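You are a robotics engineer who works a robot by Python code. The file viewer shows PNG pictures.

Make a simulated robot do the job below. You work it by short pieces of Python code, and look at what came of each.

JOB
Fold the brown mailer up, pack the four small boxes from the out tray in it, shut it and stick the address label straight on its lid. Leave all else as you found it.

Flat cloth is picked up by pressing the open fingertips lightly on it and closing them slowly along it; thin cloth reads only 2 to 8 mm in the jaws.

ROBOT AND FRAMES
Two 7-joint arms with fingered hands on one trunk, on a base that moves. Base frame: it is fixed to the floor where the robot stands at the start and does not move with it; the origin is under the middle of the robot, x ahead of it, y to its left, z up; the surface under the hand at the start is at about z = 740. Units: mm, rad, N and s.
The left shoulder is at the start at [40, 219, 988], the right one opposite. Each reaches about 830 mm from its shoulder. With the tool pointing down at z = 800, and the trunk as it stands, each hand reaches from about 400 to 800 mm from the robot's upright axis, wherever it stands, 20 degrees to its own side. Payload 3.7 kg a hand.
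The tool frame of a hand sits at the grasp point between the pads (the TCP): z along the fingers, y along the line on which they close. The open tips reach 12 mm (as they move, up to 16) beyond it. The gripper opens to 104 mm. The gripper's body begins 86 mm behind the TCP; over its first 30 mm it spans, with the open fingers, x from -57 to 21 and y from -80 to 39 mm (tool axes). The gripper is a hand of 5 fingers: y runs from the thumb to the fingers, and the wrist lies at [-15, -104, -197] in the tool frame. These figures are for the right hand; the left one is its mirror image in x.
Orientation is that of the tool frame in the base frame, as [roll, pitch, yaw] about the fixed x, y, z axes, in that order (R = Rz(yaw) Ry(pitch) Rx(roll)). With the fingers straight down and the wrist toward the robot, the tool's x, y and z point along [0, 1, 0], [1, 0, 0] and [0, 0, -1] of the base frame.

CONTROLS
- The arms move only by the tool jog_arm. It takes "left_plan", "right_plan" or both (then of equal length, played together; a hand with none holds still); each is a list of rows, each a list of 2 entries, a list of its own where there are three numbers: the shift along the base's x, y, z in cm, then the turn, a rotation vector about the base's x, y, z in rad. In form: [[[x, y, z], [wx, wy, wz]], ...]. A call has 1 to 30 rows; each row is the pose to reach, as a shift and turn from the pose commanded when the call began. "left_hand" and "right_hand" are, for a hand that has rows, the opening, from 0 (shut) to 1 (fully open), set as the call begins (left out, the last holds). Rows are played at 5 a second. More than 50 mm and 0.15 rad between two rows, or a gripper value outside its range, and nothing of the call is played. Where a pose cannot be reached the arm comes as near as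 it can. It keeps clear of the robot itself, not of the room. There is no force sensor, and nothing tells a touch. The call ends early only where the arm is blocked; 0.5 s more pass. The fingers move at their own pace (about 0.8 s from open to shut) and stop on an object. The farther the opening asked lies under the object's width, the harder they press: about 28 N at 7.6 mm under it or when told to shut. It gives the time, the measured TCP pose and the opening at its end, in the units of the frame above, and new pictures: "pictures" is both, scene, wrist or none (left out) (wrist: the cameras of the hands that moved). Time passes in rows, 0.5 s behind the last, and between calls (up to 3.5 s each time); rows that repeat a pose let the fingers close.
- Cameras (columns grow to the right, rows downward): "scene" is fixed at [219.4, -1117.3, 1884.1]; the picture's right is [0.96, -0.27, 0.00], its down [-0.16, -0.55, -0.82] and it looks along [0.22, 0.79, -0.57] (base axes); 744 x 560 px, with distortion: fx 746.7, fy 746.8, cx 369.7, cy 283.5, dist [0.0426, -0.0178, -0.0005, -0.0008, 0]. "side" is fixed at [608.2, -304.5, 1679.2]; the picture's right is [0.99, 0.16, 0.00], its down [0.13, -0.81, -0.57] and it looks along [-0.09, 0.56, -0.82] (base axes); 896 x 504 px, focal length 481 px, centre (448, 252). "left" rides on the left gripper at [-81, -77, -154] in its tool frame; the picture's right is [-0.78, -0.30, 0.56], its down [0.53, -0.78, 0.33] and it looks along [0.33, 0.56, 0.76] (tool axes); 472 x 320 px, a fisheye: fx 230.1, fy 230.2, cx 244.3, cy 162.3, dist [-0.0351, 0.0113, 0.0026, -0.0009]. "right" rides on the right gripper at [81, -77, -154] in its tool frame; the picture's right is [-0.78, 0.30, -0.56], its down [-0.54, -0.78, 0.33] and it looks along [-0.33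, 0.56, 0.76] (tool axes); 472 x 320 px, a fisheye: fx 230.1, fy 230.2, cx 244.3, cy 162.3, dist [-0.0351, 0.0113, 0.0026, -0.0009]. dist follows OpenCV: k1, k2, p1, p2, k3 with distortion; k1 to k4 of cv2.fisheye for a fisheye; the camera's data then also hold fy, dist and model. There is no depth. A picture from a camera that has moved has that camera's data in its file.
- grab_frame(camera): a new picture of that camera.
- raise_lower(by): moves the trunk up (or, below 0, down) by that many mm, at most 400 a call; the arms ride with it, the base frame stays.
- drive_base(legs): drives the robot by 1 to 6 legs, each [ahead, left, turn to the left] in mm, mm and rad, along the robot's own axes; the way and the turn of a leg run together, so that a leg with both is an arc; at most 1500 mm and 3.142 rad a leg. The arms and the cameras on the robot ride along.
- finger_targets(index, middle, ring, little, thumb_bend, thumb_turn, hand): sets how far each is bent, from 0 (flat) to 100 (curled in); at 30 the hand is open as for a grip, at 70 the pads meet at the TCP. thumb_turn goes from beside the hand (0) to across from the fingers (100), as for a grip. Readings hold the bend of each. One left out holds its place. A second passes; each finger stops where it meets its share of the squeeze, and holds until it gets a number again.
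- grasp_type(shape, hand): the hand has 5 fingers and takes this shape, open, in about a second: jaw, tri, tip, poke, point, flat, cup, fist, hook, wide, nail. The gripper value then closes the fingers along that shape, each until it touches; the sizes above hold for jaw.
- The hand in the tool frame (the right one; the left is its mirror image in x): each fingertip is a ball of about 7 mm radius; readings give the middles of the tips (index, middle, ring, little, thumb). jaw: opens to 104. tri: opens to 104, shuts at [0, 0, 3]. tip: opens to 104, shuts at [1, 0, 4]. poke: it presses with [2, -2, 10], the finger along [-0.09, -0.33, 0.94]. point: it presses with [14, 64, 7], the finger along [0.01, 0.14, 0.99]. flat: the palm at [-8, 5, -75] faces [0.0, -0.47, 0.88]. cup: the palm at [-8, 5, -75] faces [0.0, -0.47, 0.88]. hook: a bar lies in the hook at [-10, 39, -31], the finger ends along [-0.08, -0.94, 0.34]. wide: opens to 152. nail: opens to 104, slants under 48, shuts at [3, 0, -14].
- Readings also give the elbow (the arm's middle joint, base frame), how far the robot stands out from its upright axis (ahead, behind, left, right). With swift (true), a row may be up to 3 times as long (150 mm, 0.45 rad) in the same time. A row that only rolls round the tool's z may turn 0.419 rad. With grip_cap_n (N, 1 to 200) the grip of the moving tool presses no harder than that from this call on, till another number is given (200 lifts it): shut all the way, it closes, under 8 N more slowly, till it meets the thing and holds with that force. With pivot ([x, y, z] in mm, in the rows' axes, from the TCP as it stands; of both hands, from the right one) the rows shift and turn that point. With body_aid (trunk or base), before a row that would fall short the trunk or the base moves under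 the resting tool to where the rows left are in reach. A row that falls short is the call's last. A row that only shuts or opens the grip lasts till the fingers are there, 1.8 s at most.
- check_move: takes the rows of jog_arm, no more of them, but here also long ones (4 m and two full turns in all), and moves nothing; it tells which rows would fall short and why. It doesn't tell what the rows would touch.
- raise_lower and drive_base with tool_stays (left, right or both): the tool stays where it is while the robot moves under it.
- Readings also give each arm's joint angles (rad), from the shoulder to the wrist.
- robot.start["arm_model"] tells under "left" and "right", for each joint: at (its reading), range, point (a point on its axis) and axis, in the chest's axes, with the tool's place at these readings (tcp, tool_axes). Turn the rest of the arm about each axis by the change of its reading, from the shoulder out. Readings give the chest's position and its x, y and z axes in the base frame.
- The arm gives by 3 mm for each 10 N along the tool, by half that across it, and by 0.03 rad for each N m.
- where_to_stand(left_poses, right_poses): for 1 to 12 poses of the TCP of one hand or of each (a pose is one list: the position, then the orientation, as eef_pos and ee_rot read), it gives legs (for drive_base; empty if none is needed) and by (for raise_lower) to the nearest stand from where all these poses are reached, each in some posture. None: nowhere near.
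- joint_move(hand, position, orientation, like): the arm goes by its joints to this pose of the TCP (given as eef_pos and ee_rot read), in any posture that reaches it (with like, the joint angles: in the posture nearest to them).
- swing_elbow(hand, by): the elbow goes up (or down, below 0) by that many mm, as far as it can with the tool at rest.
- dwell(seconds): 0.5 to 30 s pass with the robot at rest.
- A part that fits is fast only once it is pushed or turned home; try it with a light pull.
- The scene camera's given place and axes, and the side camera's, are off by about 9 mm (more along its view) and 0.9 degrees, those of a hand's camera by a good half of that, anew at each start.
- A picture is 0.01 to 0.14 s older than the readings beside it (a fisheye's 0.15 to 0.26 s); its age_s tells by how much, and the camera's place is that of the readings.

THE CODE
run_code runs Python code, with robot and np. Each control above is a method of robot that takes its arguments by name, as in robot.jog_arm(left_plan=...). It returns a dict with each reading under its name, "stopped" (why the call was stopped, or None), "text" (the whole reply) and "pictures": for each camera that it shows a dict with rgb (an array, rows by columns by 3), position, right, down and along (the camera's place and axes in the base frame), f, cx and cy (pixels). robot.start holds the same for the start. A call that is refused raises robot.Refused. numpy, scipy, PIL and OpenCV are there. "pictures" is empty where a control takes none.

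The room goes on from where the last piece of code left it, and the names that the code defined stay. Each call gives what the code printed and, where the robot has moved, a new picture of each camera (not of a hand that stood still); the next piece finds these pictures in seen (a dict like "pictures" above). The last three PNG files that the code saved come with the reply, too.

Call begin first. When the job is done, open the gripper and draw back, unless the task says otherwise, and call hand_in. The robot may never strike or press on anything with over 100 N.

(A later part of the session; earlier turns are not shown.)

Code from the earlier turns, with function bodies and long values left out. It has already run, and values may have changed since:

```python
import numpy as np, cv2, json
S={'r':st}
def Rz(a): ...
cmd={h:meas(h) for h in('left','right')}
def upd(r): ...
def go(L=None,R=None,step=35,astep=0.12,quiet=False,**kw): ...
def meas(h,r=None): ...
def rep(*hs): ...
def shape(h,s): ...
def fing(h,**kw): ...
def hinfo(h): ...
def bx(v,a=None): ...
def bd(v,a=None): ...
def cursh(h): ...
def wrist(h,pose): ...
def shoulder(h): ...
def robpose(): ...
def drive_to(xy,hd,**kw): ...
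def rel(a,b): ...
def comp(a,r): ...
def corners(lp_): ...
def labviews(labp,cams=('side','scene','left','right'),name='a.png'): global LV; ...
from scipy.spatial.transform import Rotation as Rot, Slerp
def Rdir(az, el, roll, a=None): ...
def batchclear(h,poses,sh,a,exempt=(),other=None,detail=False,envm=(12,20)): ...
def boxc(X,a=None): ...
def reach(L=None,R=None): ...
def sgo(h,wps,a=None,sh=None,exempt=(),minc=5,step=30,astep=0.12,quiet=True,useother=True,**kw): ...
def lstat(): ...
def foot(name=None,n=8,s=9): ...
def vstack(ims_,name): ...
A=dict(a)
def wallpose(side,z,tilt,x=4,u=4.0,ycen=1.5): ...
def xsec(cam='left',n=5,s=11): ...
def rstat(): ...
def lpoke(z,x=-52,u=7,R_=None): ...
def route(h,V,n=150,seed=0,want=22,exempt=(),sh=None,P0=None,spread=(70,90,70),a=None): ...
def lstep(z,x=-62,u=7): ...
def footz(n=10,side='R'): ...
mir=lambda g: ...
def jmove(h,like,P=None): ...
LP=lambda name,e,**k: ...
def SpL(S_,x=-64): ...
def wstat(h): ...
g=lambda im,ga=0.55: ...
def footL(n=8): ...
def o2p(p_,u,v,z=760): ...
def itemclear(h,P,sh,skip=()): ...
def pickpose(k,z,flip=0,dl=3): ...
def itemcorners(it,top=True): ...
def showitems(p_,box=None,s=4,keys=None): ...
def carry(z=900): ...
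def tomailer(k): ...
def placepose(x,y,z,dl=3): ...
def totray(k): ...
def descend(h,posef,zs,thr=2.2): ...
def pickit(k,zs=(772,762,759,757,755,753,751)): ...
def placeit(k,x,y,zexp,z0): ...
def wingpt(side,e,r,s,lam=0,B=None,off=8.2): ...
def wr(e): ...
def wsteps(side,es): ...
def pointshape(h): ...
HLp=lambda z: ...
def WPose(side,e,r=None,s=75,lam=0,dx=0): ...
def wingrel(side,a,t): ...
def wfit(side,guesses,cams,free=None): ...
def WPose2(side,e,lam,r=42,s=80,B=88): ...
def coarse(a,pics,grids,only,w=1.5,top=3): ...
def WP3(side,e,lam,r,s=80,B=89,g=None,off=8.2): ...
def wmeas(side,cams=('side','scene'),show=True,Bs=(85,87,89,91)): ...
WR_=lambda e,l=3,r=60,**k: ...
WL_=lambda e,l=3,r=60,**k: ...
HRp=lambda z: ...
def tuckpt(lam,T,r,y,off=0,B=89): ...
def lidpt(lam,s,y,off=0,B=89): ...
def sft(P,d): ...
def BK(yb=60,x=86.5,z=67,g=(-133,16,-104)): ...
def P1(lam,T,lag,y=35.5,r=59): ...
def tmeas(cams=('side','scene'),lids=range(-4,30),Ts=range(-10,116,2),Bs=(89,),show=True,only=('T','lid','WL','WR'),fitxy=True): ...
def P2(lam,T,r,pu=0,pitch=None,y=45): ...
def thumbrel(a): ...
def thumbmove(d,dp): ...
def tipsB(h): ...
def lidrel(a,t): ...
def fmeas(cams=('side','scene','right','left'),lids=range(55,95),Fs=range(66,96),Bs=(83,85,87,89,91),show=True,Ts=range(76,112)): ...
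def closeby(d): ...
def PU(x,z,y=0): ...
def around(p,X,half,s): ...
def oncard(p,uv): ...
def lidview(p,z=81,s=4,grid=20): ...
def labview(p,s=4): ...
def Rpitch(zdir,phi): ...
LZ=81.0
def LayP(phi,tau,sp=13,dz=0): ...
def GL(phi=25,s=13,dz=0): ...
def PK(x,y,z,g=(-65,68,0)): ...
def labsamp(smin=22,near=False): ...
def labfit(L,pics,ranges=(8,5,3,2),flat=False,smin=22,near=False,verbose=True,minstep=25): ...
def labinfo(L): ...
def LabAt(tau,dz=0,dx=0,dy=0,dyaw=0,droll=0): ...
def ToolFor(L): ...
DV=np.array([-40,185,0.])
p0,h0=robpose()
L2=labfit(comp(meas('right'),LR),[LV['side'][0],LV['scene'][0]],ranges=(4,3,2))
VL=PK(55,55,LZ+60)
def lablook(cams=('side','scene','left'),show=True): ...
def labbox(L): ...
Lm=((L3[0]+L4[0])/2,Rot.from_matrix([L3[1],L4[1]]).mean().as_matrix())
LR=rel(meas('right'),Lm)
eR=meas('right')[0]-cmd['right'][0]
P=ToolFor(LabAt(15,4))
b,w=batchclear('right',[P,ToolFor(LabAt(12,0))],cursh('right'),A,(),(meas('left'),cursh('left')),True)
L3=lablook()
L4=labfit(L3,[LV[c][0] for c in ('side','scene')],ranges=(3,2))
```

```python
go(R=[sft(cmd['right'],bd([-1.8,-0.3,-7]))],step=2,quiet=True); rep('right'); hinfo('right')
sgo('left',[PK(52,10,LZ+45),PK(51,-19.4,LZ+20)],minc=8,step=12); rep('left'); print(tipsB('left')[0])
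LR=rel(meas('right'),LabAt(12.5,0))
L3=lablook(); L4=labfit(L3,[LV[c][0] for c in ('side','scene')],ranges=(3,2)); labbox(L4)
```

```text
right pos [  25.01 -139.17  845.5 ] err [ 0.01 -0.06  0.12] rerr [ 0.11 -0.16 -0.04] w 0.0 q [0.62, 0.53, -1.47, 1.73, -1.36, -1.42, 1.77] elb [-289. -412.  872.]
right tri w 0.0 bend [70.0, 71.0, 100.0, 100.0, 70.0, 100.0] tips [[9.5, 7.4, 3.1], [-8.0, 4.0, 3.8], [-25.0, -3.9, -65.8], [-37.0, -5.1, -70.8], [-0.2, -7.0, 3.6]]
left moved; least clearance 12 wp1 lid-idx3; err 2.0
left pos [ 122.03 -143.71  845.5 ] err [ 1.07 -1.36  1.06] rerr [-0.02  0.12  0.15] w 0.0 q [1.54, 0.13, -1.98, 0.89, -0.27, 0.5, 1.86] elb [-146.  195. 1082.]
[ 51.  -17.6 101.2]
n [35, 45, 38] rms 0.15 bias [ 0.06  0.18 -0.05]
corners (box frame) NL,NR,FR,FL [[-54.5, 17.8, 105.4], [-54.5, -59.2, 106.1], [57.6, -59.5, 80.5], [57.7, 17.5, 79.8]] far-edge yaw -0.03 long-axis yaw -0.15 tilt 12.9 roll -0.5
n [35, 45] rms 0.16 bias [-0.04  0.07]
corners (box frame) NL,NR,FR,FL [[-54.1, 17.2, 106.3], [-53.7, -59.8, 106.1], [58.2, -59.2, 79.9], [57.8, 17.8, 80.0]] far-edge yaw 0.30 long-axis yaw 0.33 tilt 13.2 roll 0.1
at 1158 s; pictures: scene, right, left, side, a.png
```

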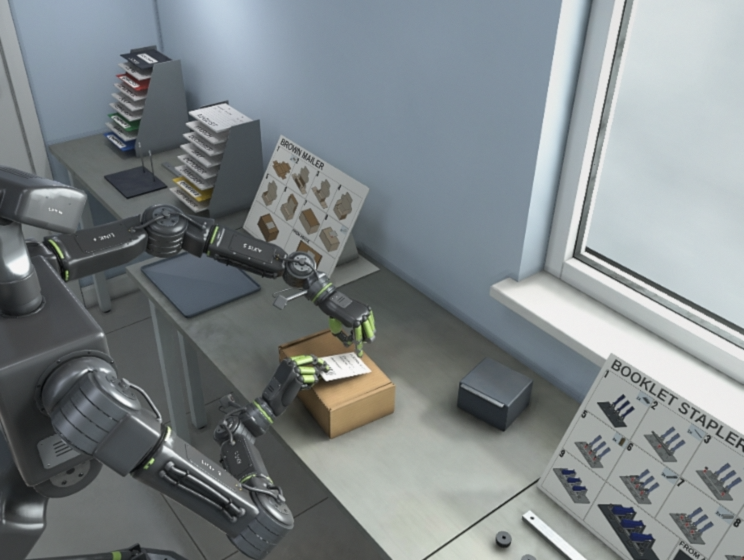

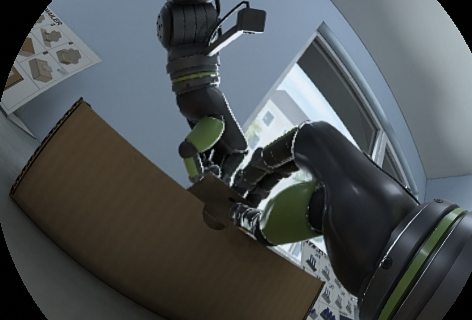

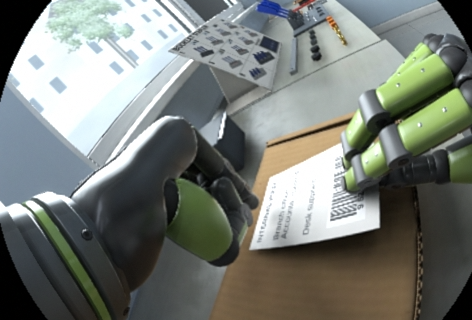

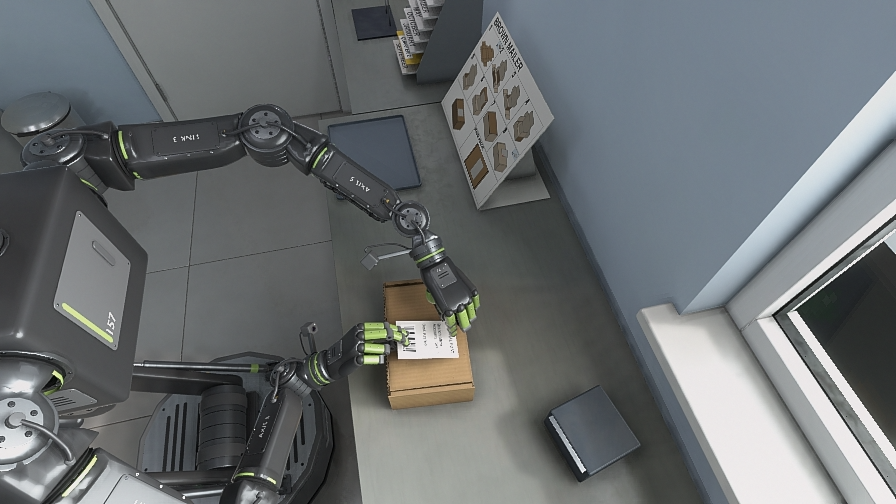

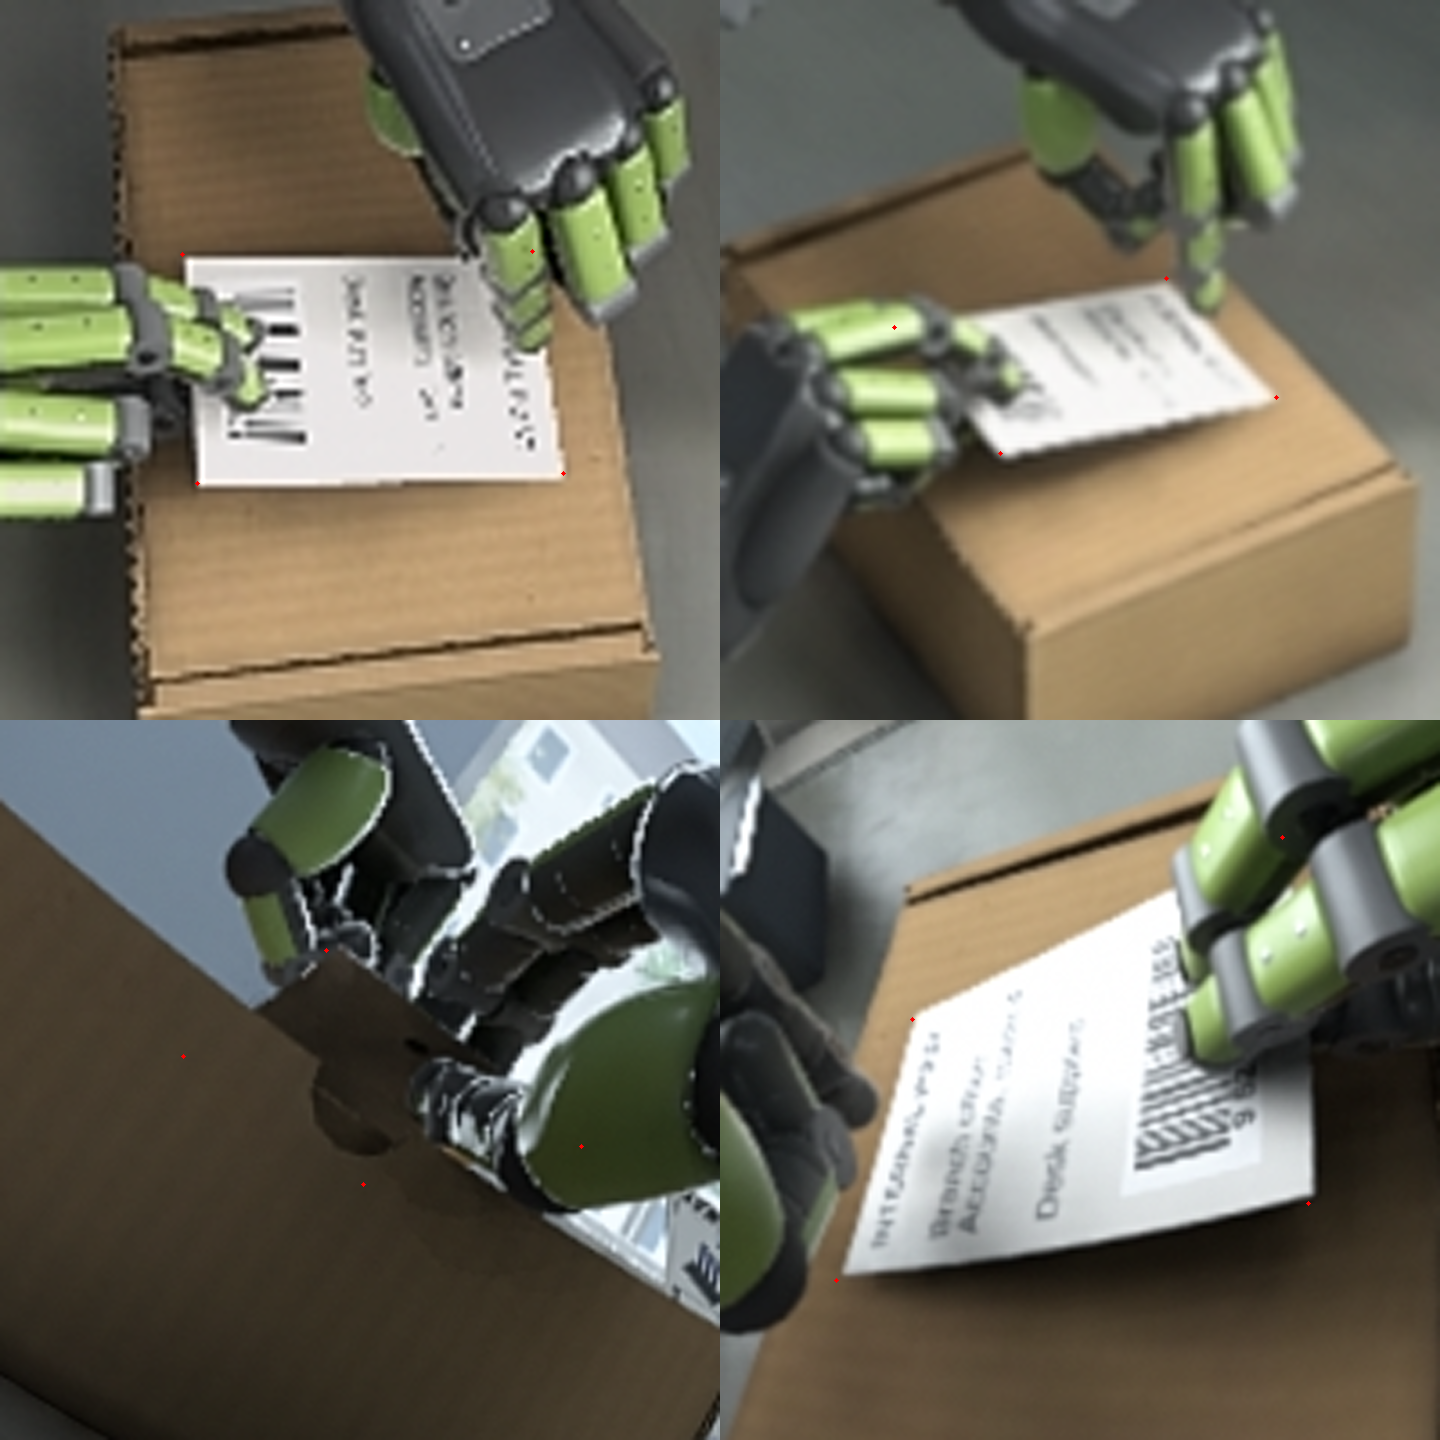

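```python
PKp=lambda z: PK(50,-22,z)
for z in (94,91,88.5,86,84.5):
    go(L=[PKp(z)],step=3,quiet=True); e=meas('left')[0]-cmd['left'][0]; print(z,e.round(1),tipsB('left')[0])
    if e[2]>3.2: break
L3=lablook()
```

```text
94 [ 0.3 -0.9  0.6] [ 49.3 -19.8  93.7]
91 [ 1.5 -0.7  0.7] [ 50.4 -19.5  90.8]
88.5 [ 0.1 -0.9  0.8] [ 48.7 -21.2  88.9]
86 [ 1.  -0.1  2.6] [ 50.4 -20.9  89.1]
84.5 [ 1.3 -0.4  3.9] [ 50.8 -21.1  88.9]
n [30, 32, 19] rms 0.33 bias [0.21 0.37 0.55]
corners (box frame) NL,NR,FR,FL [[-55.2, 17.1, 105.4], [-54.7, -59.9, 107.4], [57.4, -59.8, 81.9], [57.0, 17.1, 79.9]] far-edge yaw 0.36 long-axis yaw 0.02 tilt 12.8 roll -1.5
at 1161 s; pictures: scene, left, side, a.png
```

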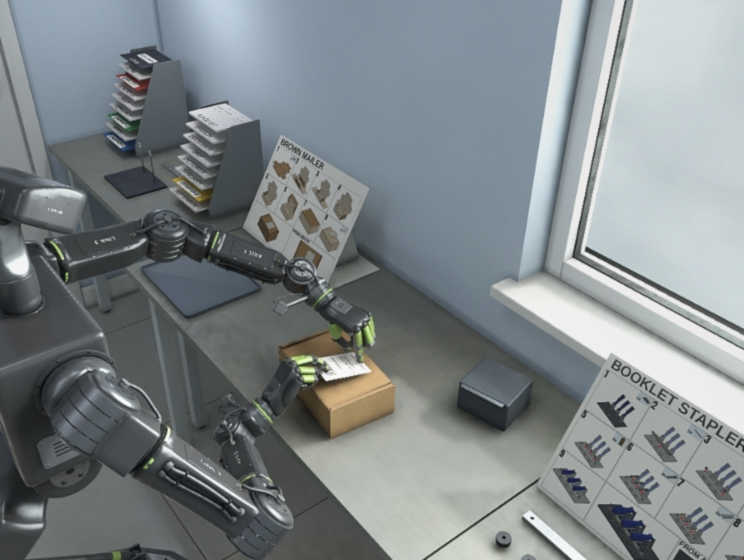

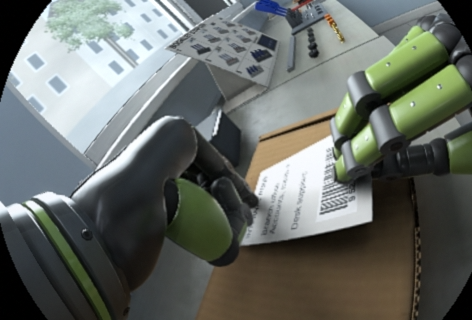

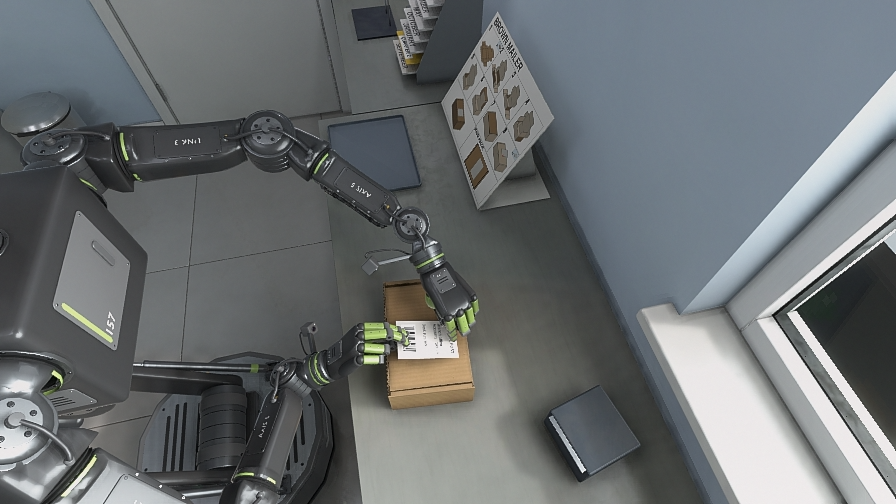

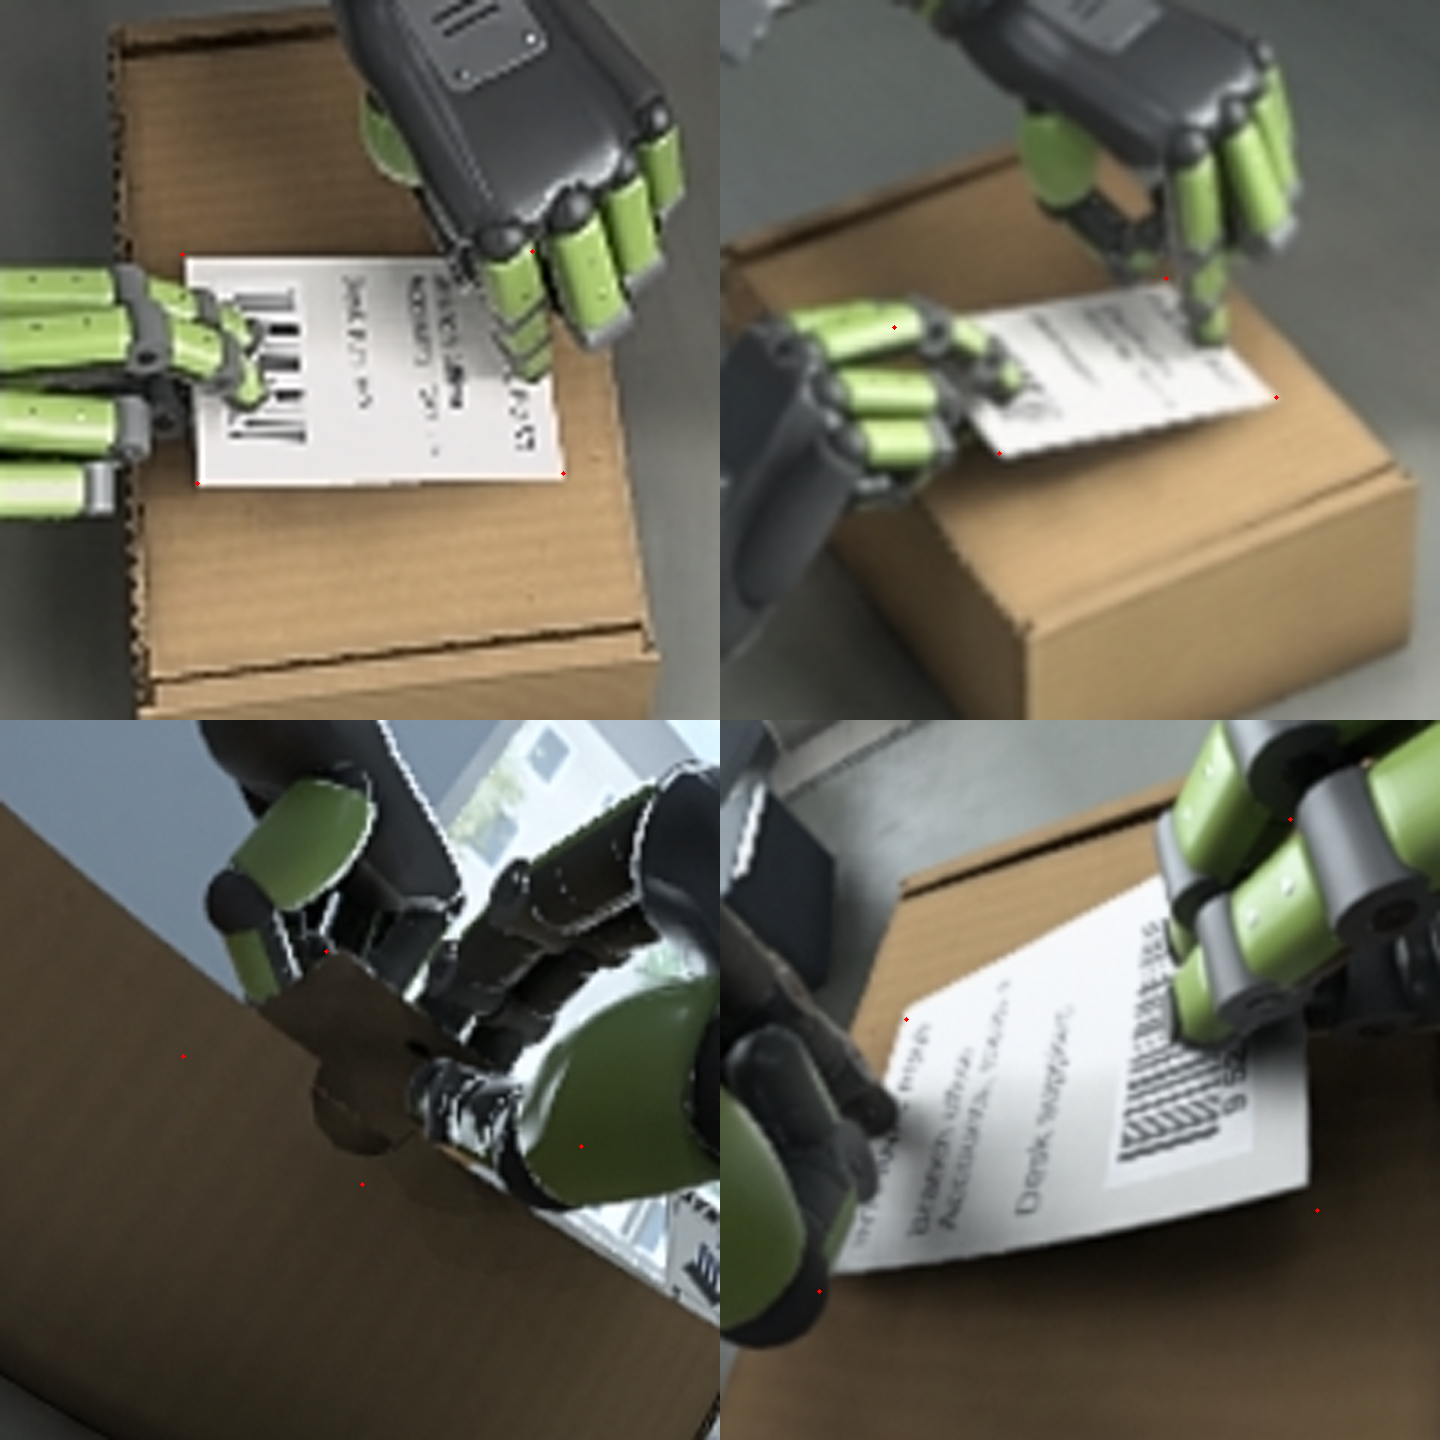

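```python
fing('right',index=58,middle=58); hinfo('right'); print(tipsB('right')[[0,1,4]].tolist())
P=cmd['right']
go(R=[sft(P,bd([-8,0,-2])),sft(P,bd([-18,0,-4])),sft(P,bd([-32,0,-3]))],step=2,quiet=True); rep('right','left'); print(tipsB('right')[[0,1,4]].tolist(),tipsB('left')[0])
Lflat=LabAt(0,-0.5,dy=-1.5)
labviews(Lflat)
L3=labfit(Lflat,[LV[c][0] for c in ('side','scene')],ranges=(4,3,2),smin=5,near=True); labbox(L3)
```

```text
right fingers w 6.8 bend [66.0, 67.0, 100.0, 100.0, 68.0, 100.0] tips [[8.2, 13.4, 2.4], [-6.9, 10.7, 3.6], [-25.0, -3.9, -65.8], [-37.0, -5.1, -70.8], [0.5, -7.0, 3.1]]
[[-39.8, -12.6, 115.7], [-38.7, -27.9, 114.7], [-43.1, -22.8, 96.7]]
right pos [  -7.28 -135.23  842.2 ] err [-0.46  0.51 -0.18] rerr [ 0.22 -0.29 -0.09] w 14.1 q [0.57, 0.54, -1.48, 1.8, -1.41, -1.46, 1.72] elb [-304. -414.  861.]
left pos [ 120.84 -144.52  829.7 ] err [1.15 0.31 1.76] rerr [-0.16  0.01  0.15] w 0.0 q [1.5, 0.12, -1.96, 0.87, -0.27, 0.5, 1.83] elb [-149.  193. 1071.]
[[-69.3, -13.8, 121.0], [-68.4, -28.2, 124.5], [-76.7, -21.9, 94.9]] [ 48.7 -19.3  86. ]
n [45, 46] rms 0.30 bias [-0.1  -0.07]
corners (box frame) NL,NR,FR,FL [[-56.8, 18.9, 76.5], [-57.4, -58.1, 76.4], [57.5, -59.0, 80.5], [58.1, 18.0, 80.5]] far-edge yaw -0.44 long-axis yaw -0.44 tilt -2.0 roll 0.0
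at 1167 s; pictures: scene, right, side, a.png
```

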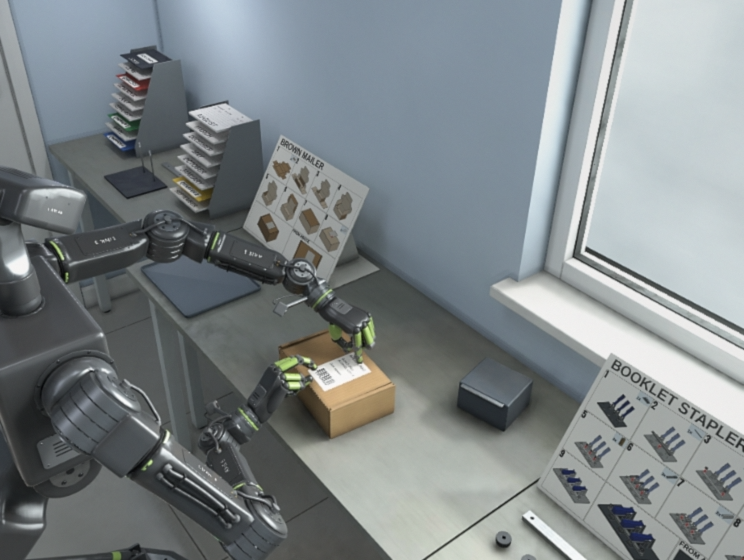

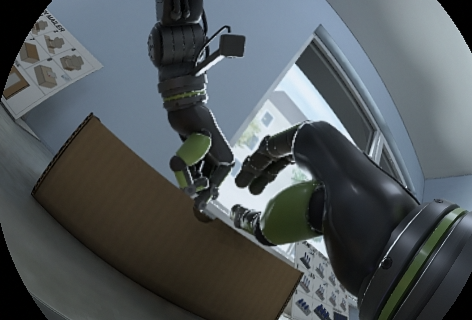

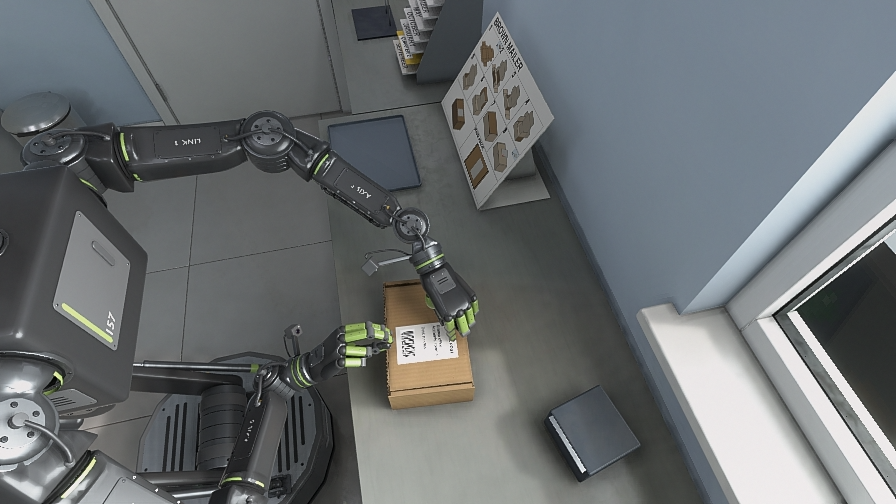

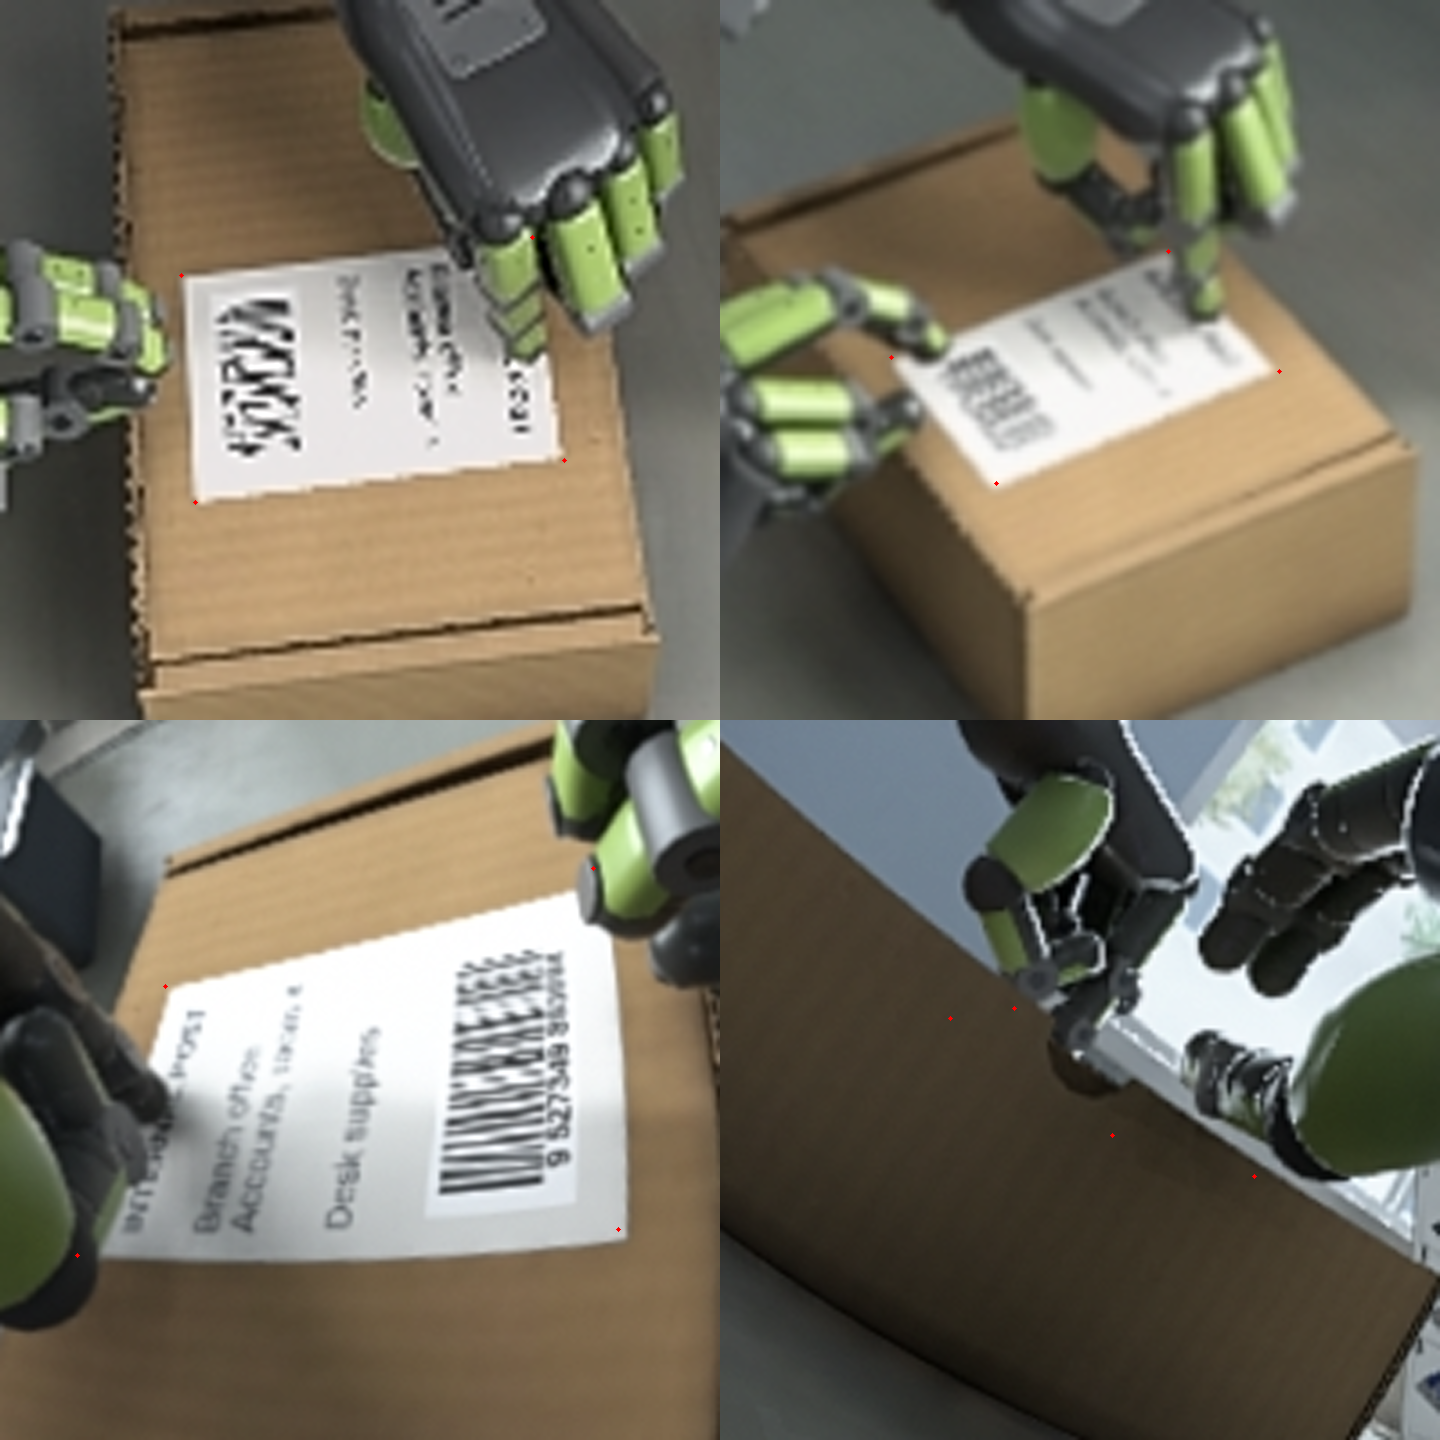

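```python
P=cmd['right']
sgo('right',[sft(P,bd([-25,0,10])),sft(P,bd([-40,-130,45]))],minc=2,step=15); rep('right')
def press(x,y,depth=4.0,hold_s=1.5,z0=93):
    go(L=[PK(x,y,100),PK(x,y,z0)],step=10,quiet=True)
    e0=(meas('left')[0]-cmd['left'][0])[2]; z=z0; out=None
    while z>76:
        z-=2; go(L=[PK(x,y,z)],step=2,quiet=True); e=(meas('left')[0]-cmd['left'][0])[2]
        if e>depth: break
    upd(robot.dwell(seconds=hold_s))
    print('pressed at',tipsB('left')[0],'cmd z',z,'give %.1f (free %.1f)'%((meas('left')[0]-cmd['left'][0])[2],e0))
    go(L=[PK(x,y,100)],step=4,quiet=True)
go(L=[PKp(100)],step=4,quiet=True)
press(0,-21,hold_s=2)
sgo('left',[PK(20,60,LZ+70)],minc=5)
labviews(Lflat)
L3=labfit(Lflat,[LV[c][0] for c in ('side','scene')],ranges=(4,3,2),smin=5,near=True); labbox(L3)
```

```text
right moved; least clearance 10 wp0 F-th3; err 0.6
right pos [ -59.99 -261.05  886.9 ] err [ 0.31 -0.25 -0.48] rerr [ 0.17 -0.17  0.02] w 14.1 q [0.52, 1.01, -1.48, 2.16, -1.44, -1.48, 1.83] elb [-363. -527.  941.]
pressed at [ -0.5 -19.3  83.9] cmd z 79 give 5.8 (free -0.5)
left moved; least clearance 18 wp0 lid-idx3; err 0.4
n [60, 59] rms 0.31 bias [-0.11 -0.02]
corners (box frame) NL,NR,FR,FL [[-57.0, 18.7, 77.0], [-57.4, -58.3, 76.9], [57.6, -58.9, 80.3], [58.0, 18.1, 80.4]] far-edge yaw -0.28 long-axis yaw -0.28 tilt -1.7 roll 0.0
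at 1181 s; pictures: scene, right, left, side, a.png
```

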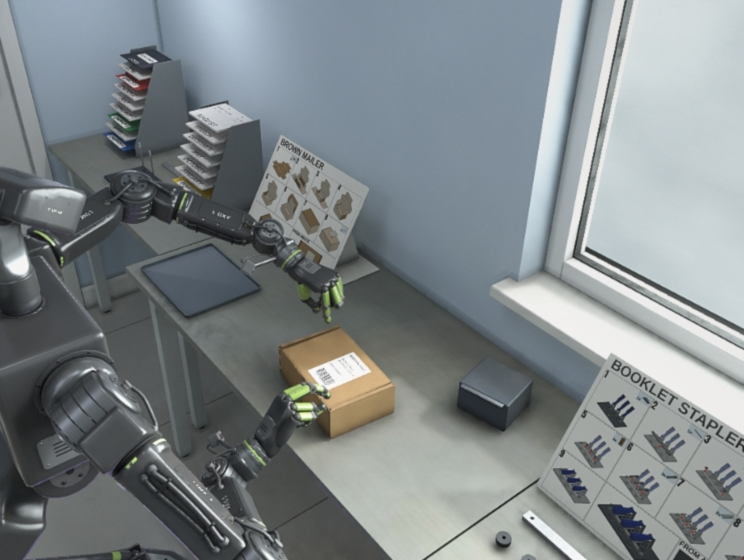

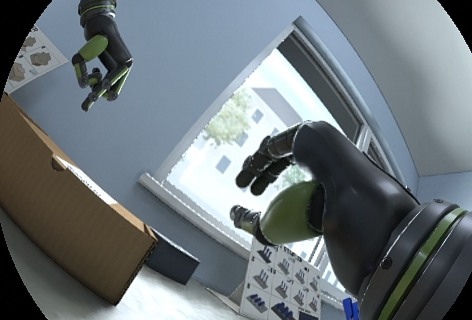

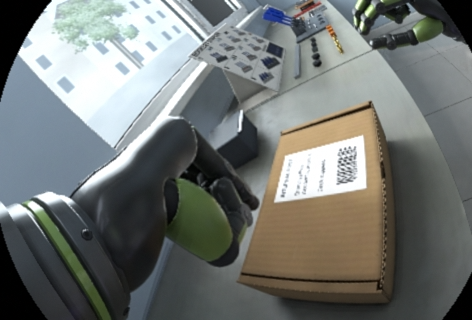

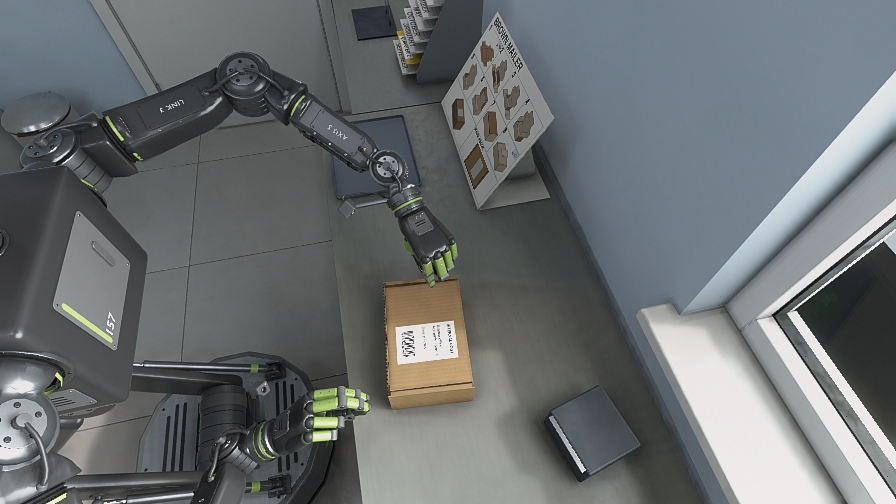

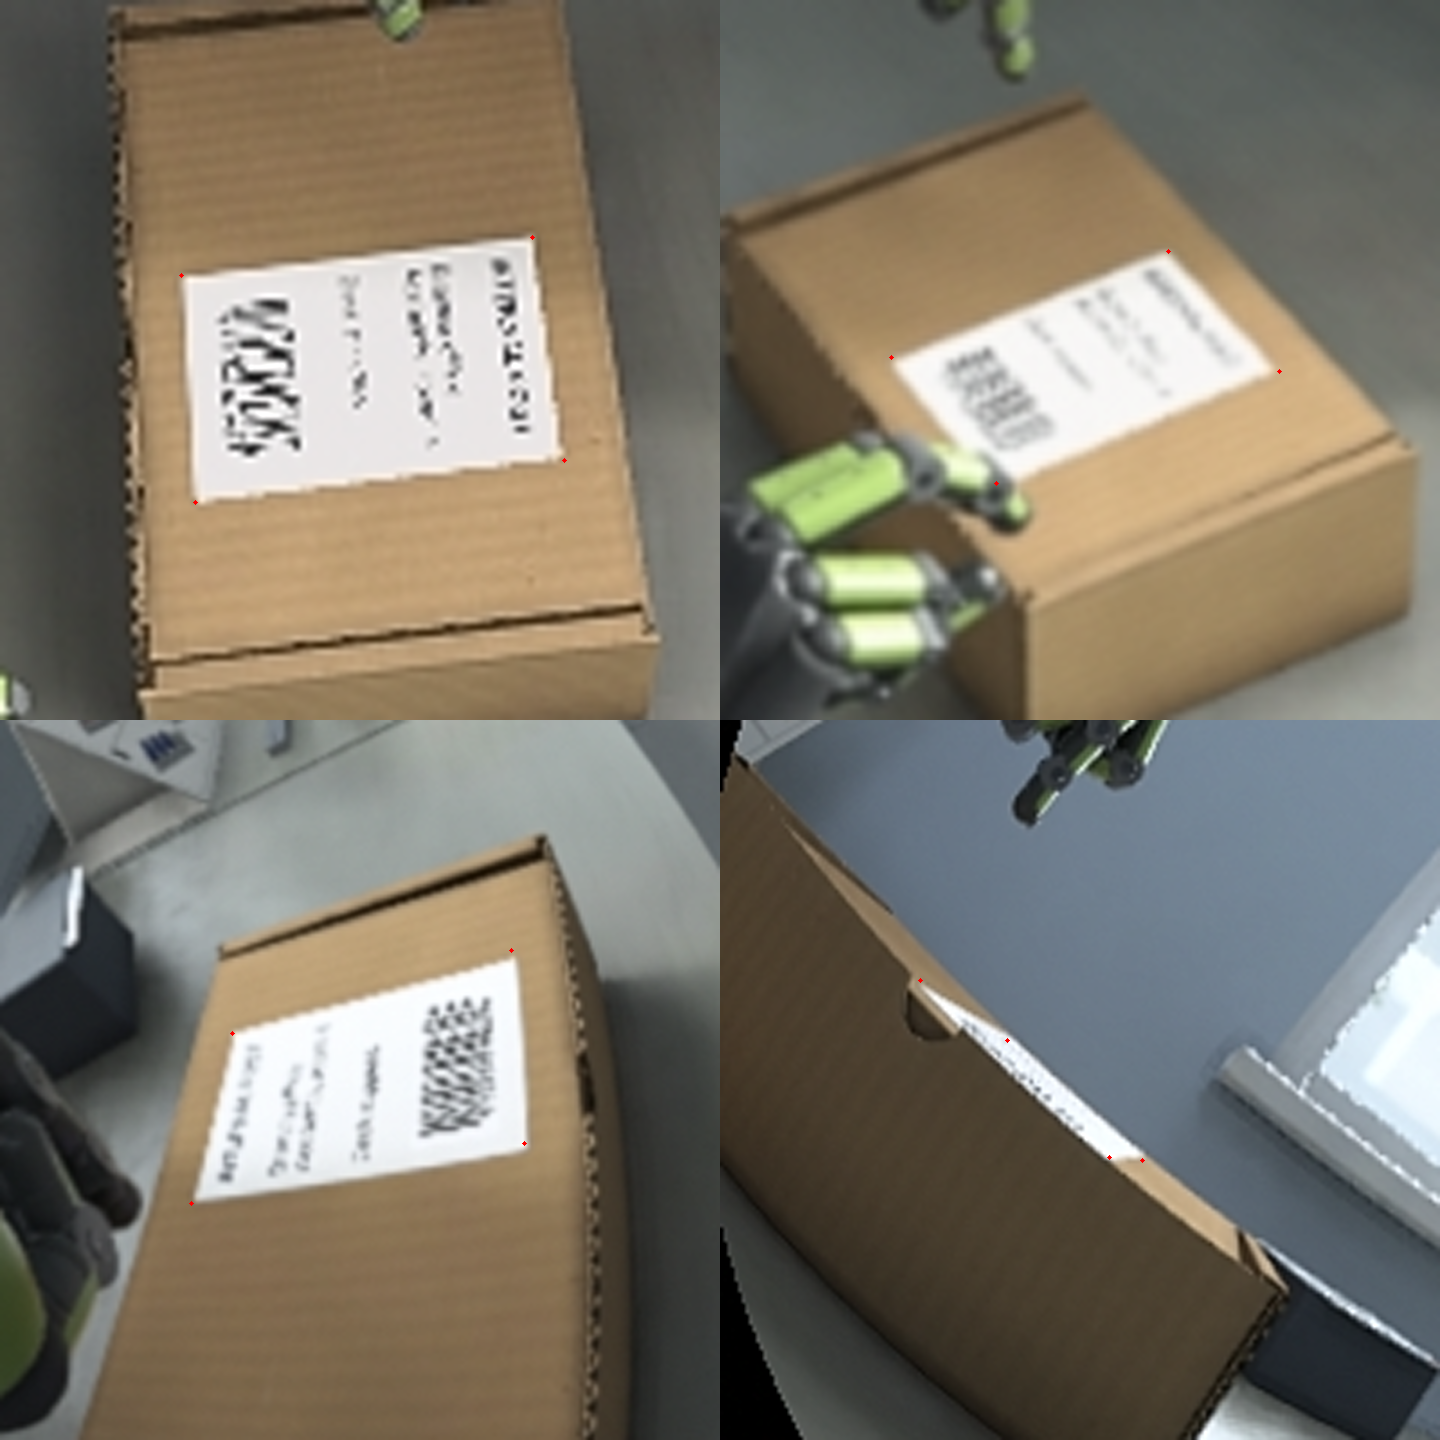

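```python
pts=[(45,7),(45,-49),(0,-49),(-45,-49),(-45,-21),(-45,7),(0,7),(23,-21),(-23,-21)]
b,w=batchclear('left',[PK(x,y,84) for x,y in pts],cursh('left'),A,(('lid','idx3'),('T','idx3')),(meas('right'),cursh('right')),True); print(b.round(),w)
print(reach(L=[PK(x,y,84) for x,y in pts]))
if b.min()>4:
    for x,y in pts: press(x,y,depth=3.2,hold_s=1.0,z0=90+0.03*x)
    sgo('left',[PK(20,60,LZ+70)],minc=5)
    labviews(Lflat)
    L3=labfit(Lflat,[LV[c][0] for c in ('side','scene')],ranges=(4,3,2),smin=5,near=True); labbox(L3)
```

```text
[12. 12. 13. 13. 13. 13. 13. 12. 13.] ['lid-idx2' 'lid-idx2' 'lid-idx2' 'lid-idx2' 'lid-idx2' 'lid-idx2' 'lid-idx2' 'lid-idx2' 'lid-idx2']
True
pressed at [45.   9.5 84.9] cmd z 81.35 give 3.9 (free -0.3)
pressed at [ 45.2 -46.9  85.7] cmd z 83.35 give 3.1 (free -0.8)
pressed at [ -0.9 -46.8  84.6] cmd z 80.0 give 5.1 (free 0.5)
pressed at [-46.  -47.   84.3] cmd z 80.65 give 4.4 (free 1.6)
pressed at [-45.7 -18.3  83.3] cmd z 80.65 give 3.5 (free 0.5)
pressed at [-44.2   8.2  84.3] cmd z 80.65 give 3.5 (free -0.7)
pressed at [-0.5  8.4 85.5] cmd z 80.0 give 5.6 (free -0.7)
pressed at [ 24.1 -20.2  86.7] cmd z 80.69 give 6.0 (free 0.9)
pressed at [-22.4 -19.3  85.1] cmd z 81.31 give 4.1 (free 1.5)
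left moved; least clearance 20 wp0 lid-idx3; err 0.9
n [60, 59] rms 0.31 bias [-0.1  -0.02]
corners (box frame) NL,NR,FR,FL [[-56.9, 18.6, 77.0], [-57.3, -58.4, 77.0], [57.7, -58.9, 80.2], [58.0, 18.1, 80.3]] far-edge yaw -0.25 long-axis yaw -0.26 tilt -1.6 roll 0.0
at 1241 s; pictures: scene, side, a.png
```

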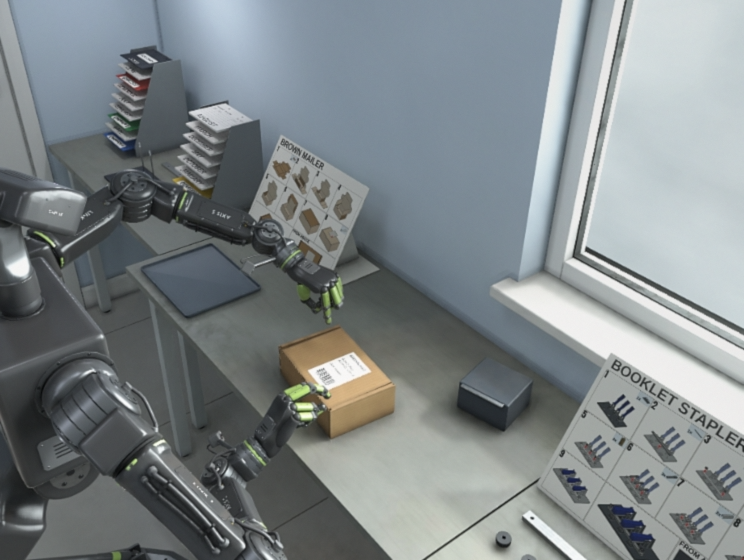

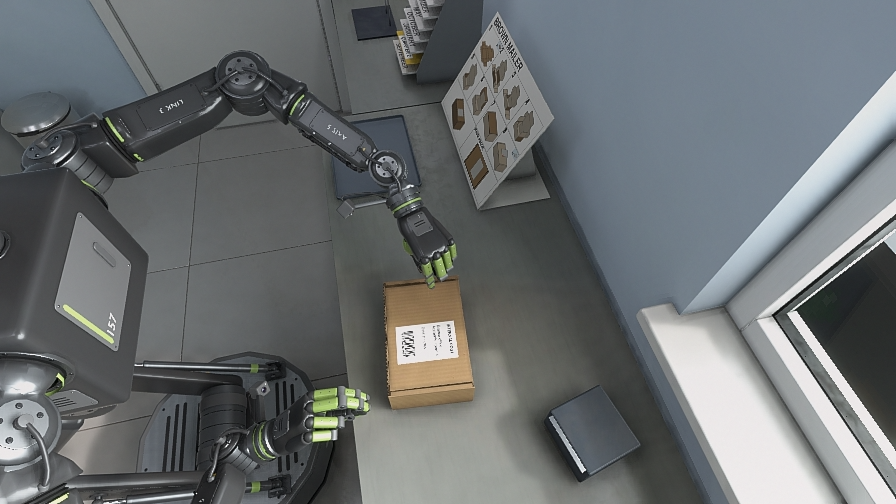

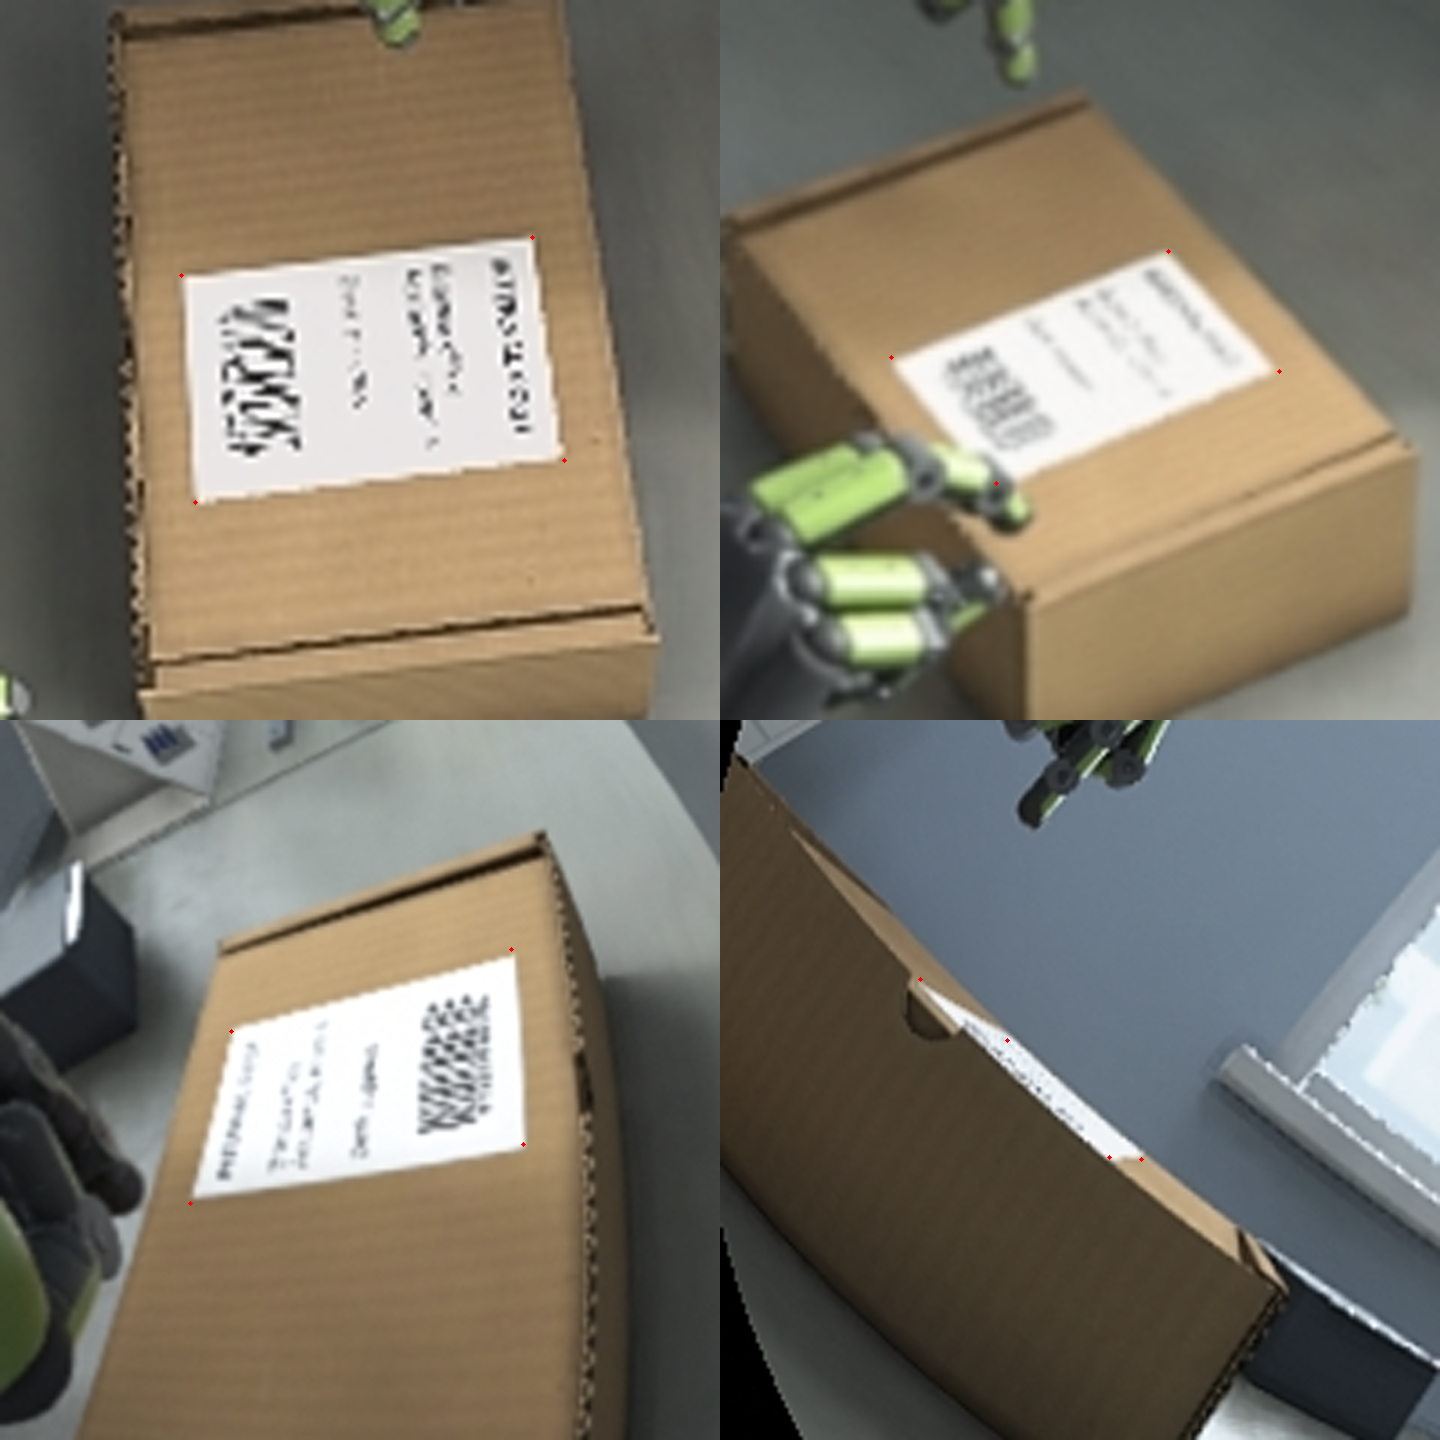

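```python
shape('right','poke'); PKR=np.array(S['r']['right_fingertips'][0]); hinfo('right')
def PKr(x,y,z,g=(60,62,0)): R_=Rdir(*g); return (bx([x,y,z])-R_@PKR,R_)
for g in ((40,60,0),(50,60,0),(60,60,0),(70,55,0)):
    P=PKr(10,-88,86,g); b,w=batchclear('right',[P],cursh('right'),None,(),(PK(0,-15,85),cursh('left')),True)
    b2,w2=batchclear('right',[P],cursh('right'),A,(('lid','idx3'),),None,True)
    print(g,b.round(),w,b2.round(),w2,np.linalg.norm(wrist('right',P)-shoulder('right')).round())
```

```text
right poke w 0.0 bend [71.0, 91.0, 91.0, 93.0, 100.0, 94.0] tips [[2.7, 1.8, 2.8], [-9.6, -2.4, -44.4], [-24.1, -7.5, -48.8], [-38.1, -9.1, -56.9], [11.4, 0.8, -37.9]]
(40, 60, 0) [39.] ['other-mid1'] [12.] ['WR-idx3'] 413.0
(50, 60, 0) [36.] ['other-mid1'] [12.] ['WR-idx3'] 439.0
(60, 60, 0) [33.] ['other-mid1'] [12.] ['WR-idx3'] 468.0
(70, 55, 0) [34.] ['other-mid1'] [12.] ['SR-th2'] 503.0
at 1242 s; pictures: scene, right, side
```

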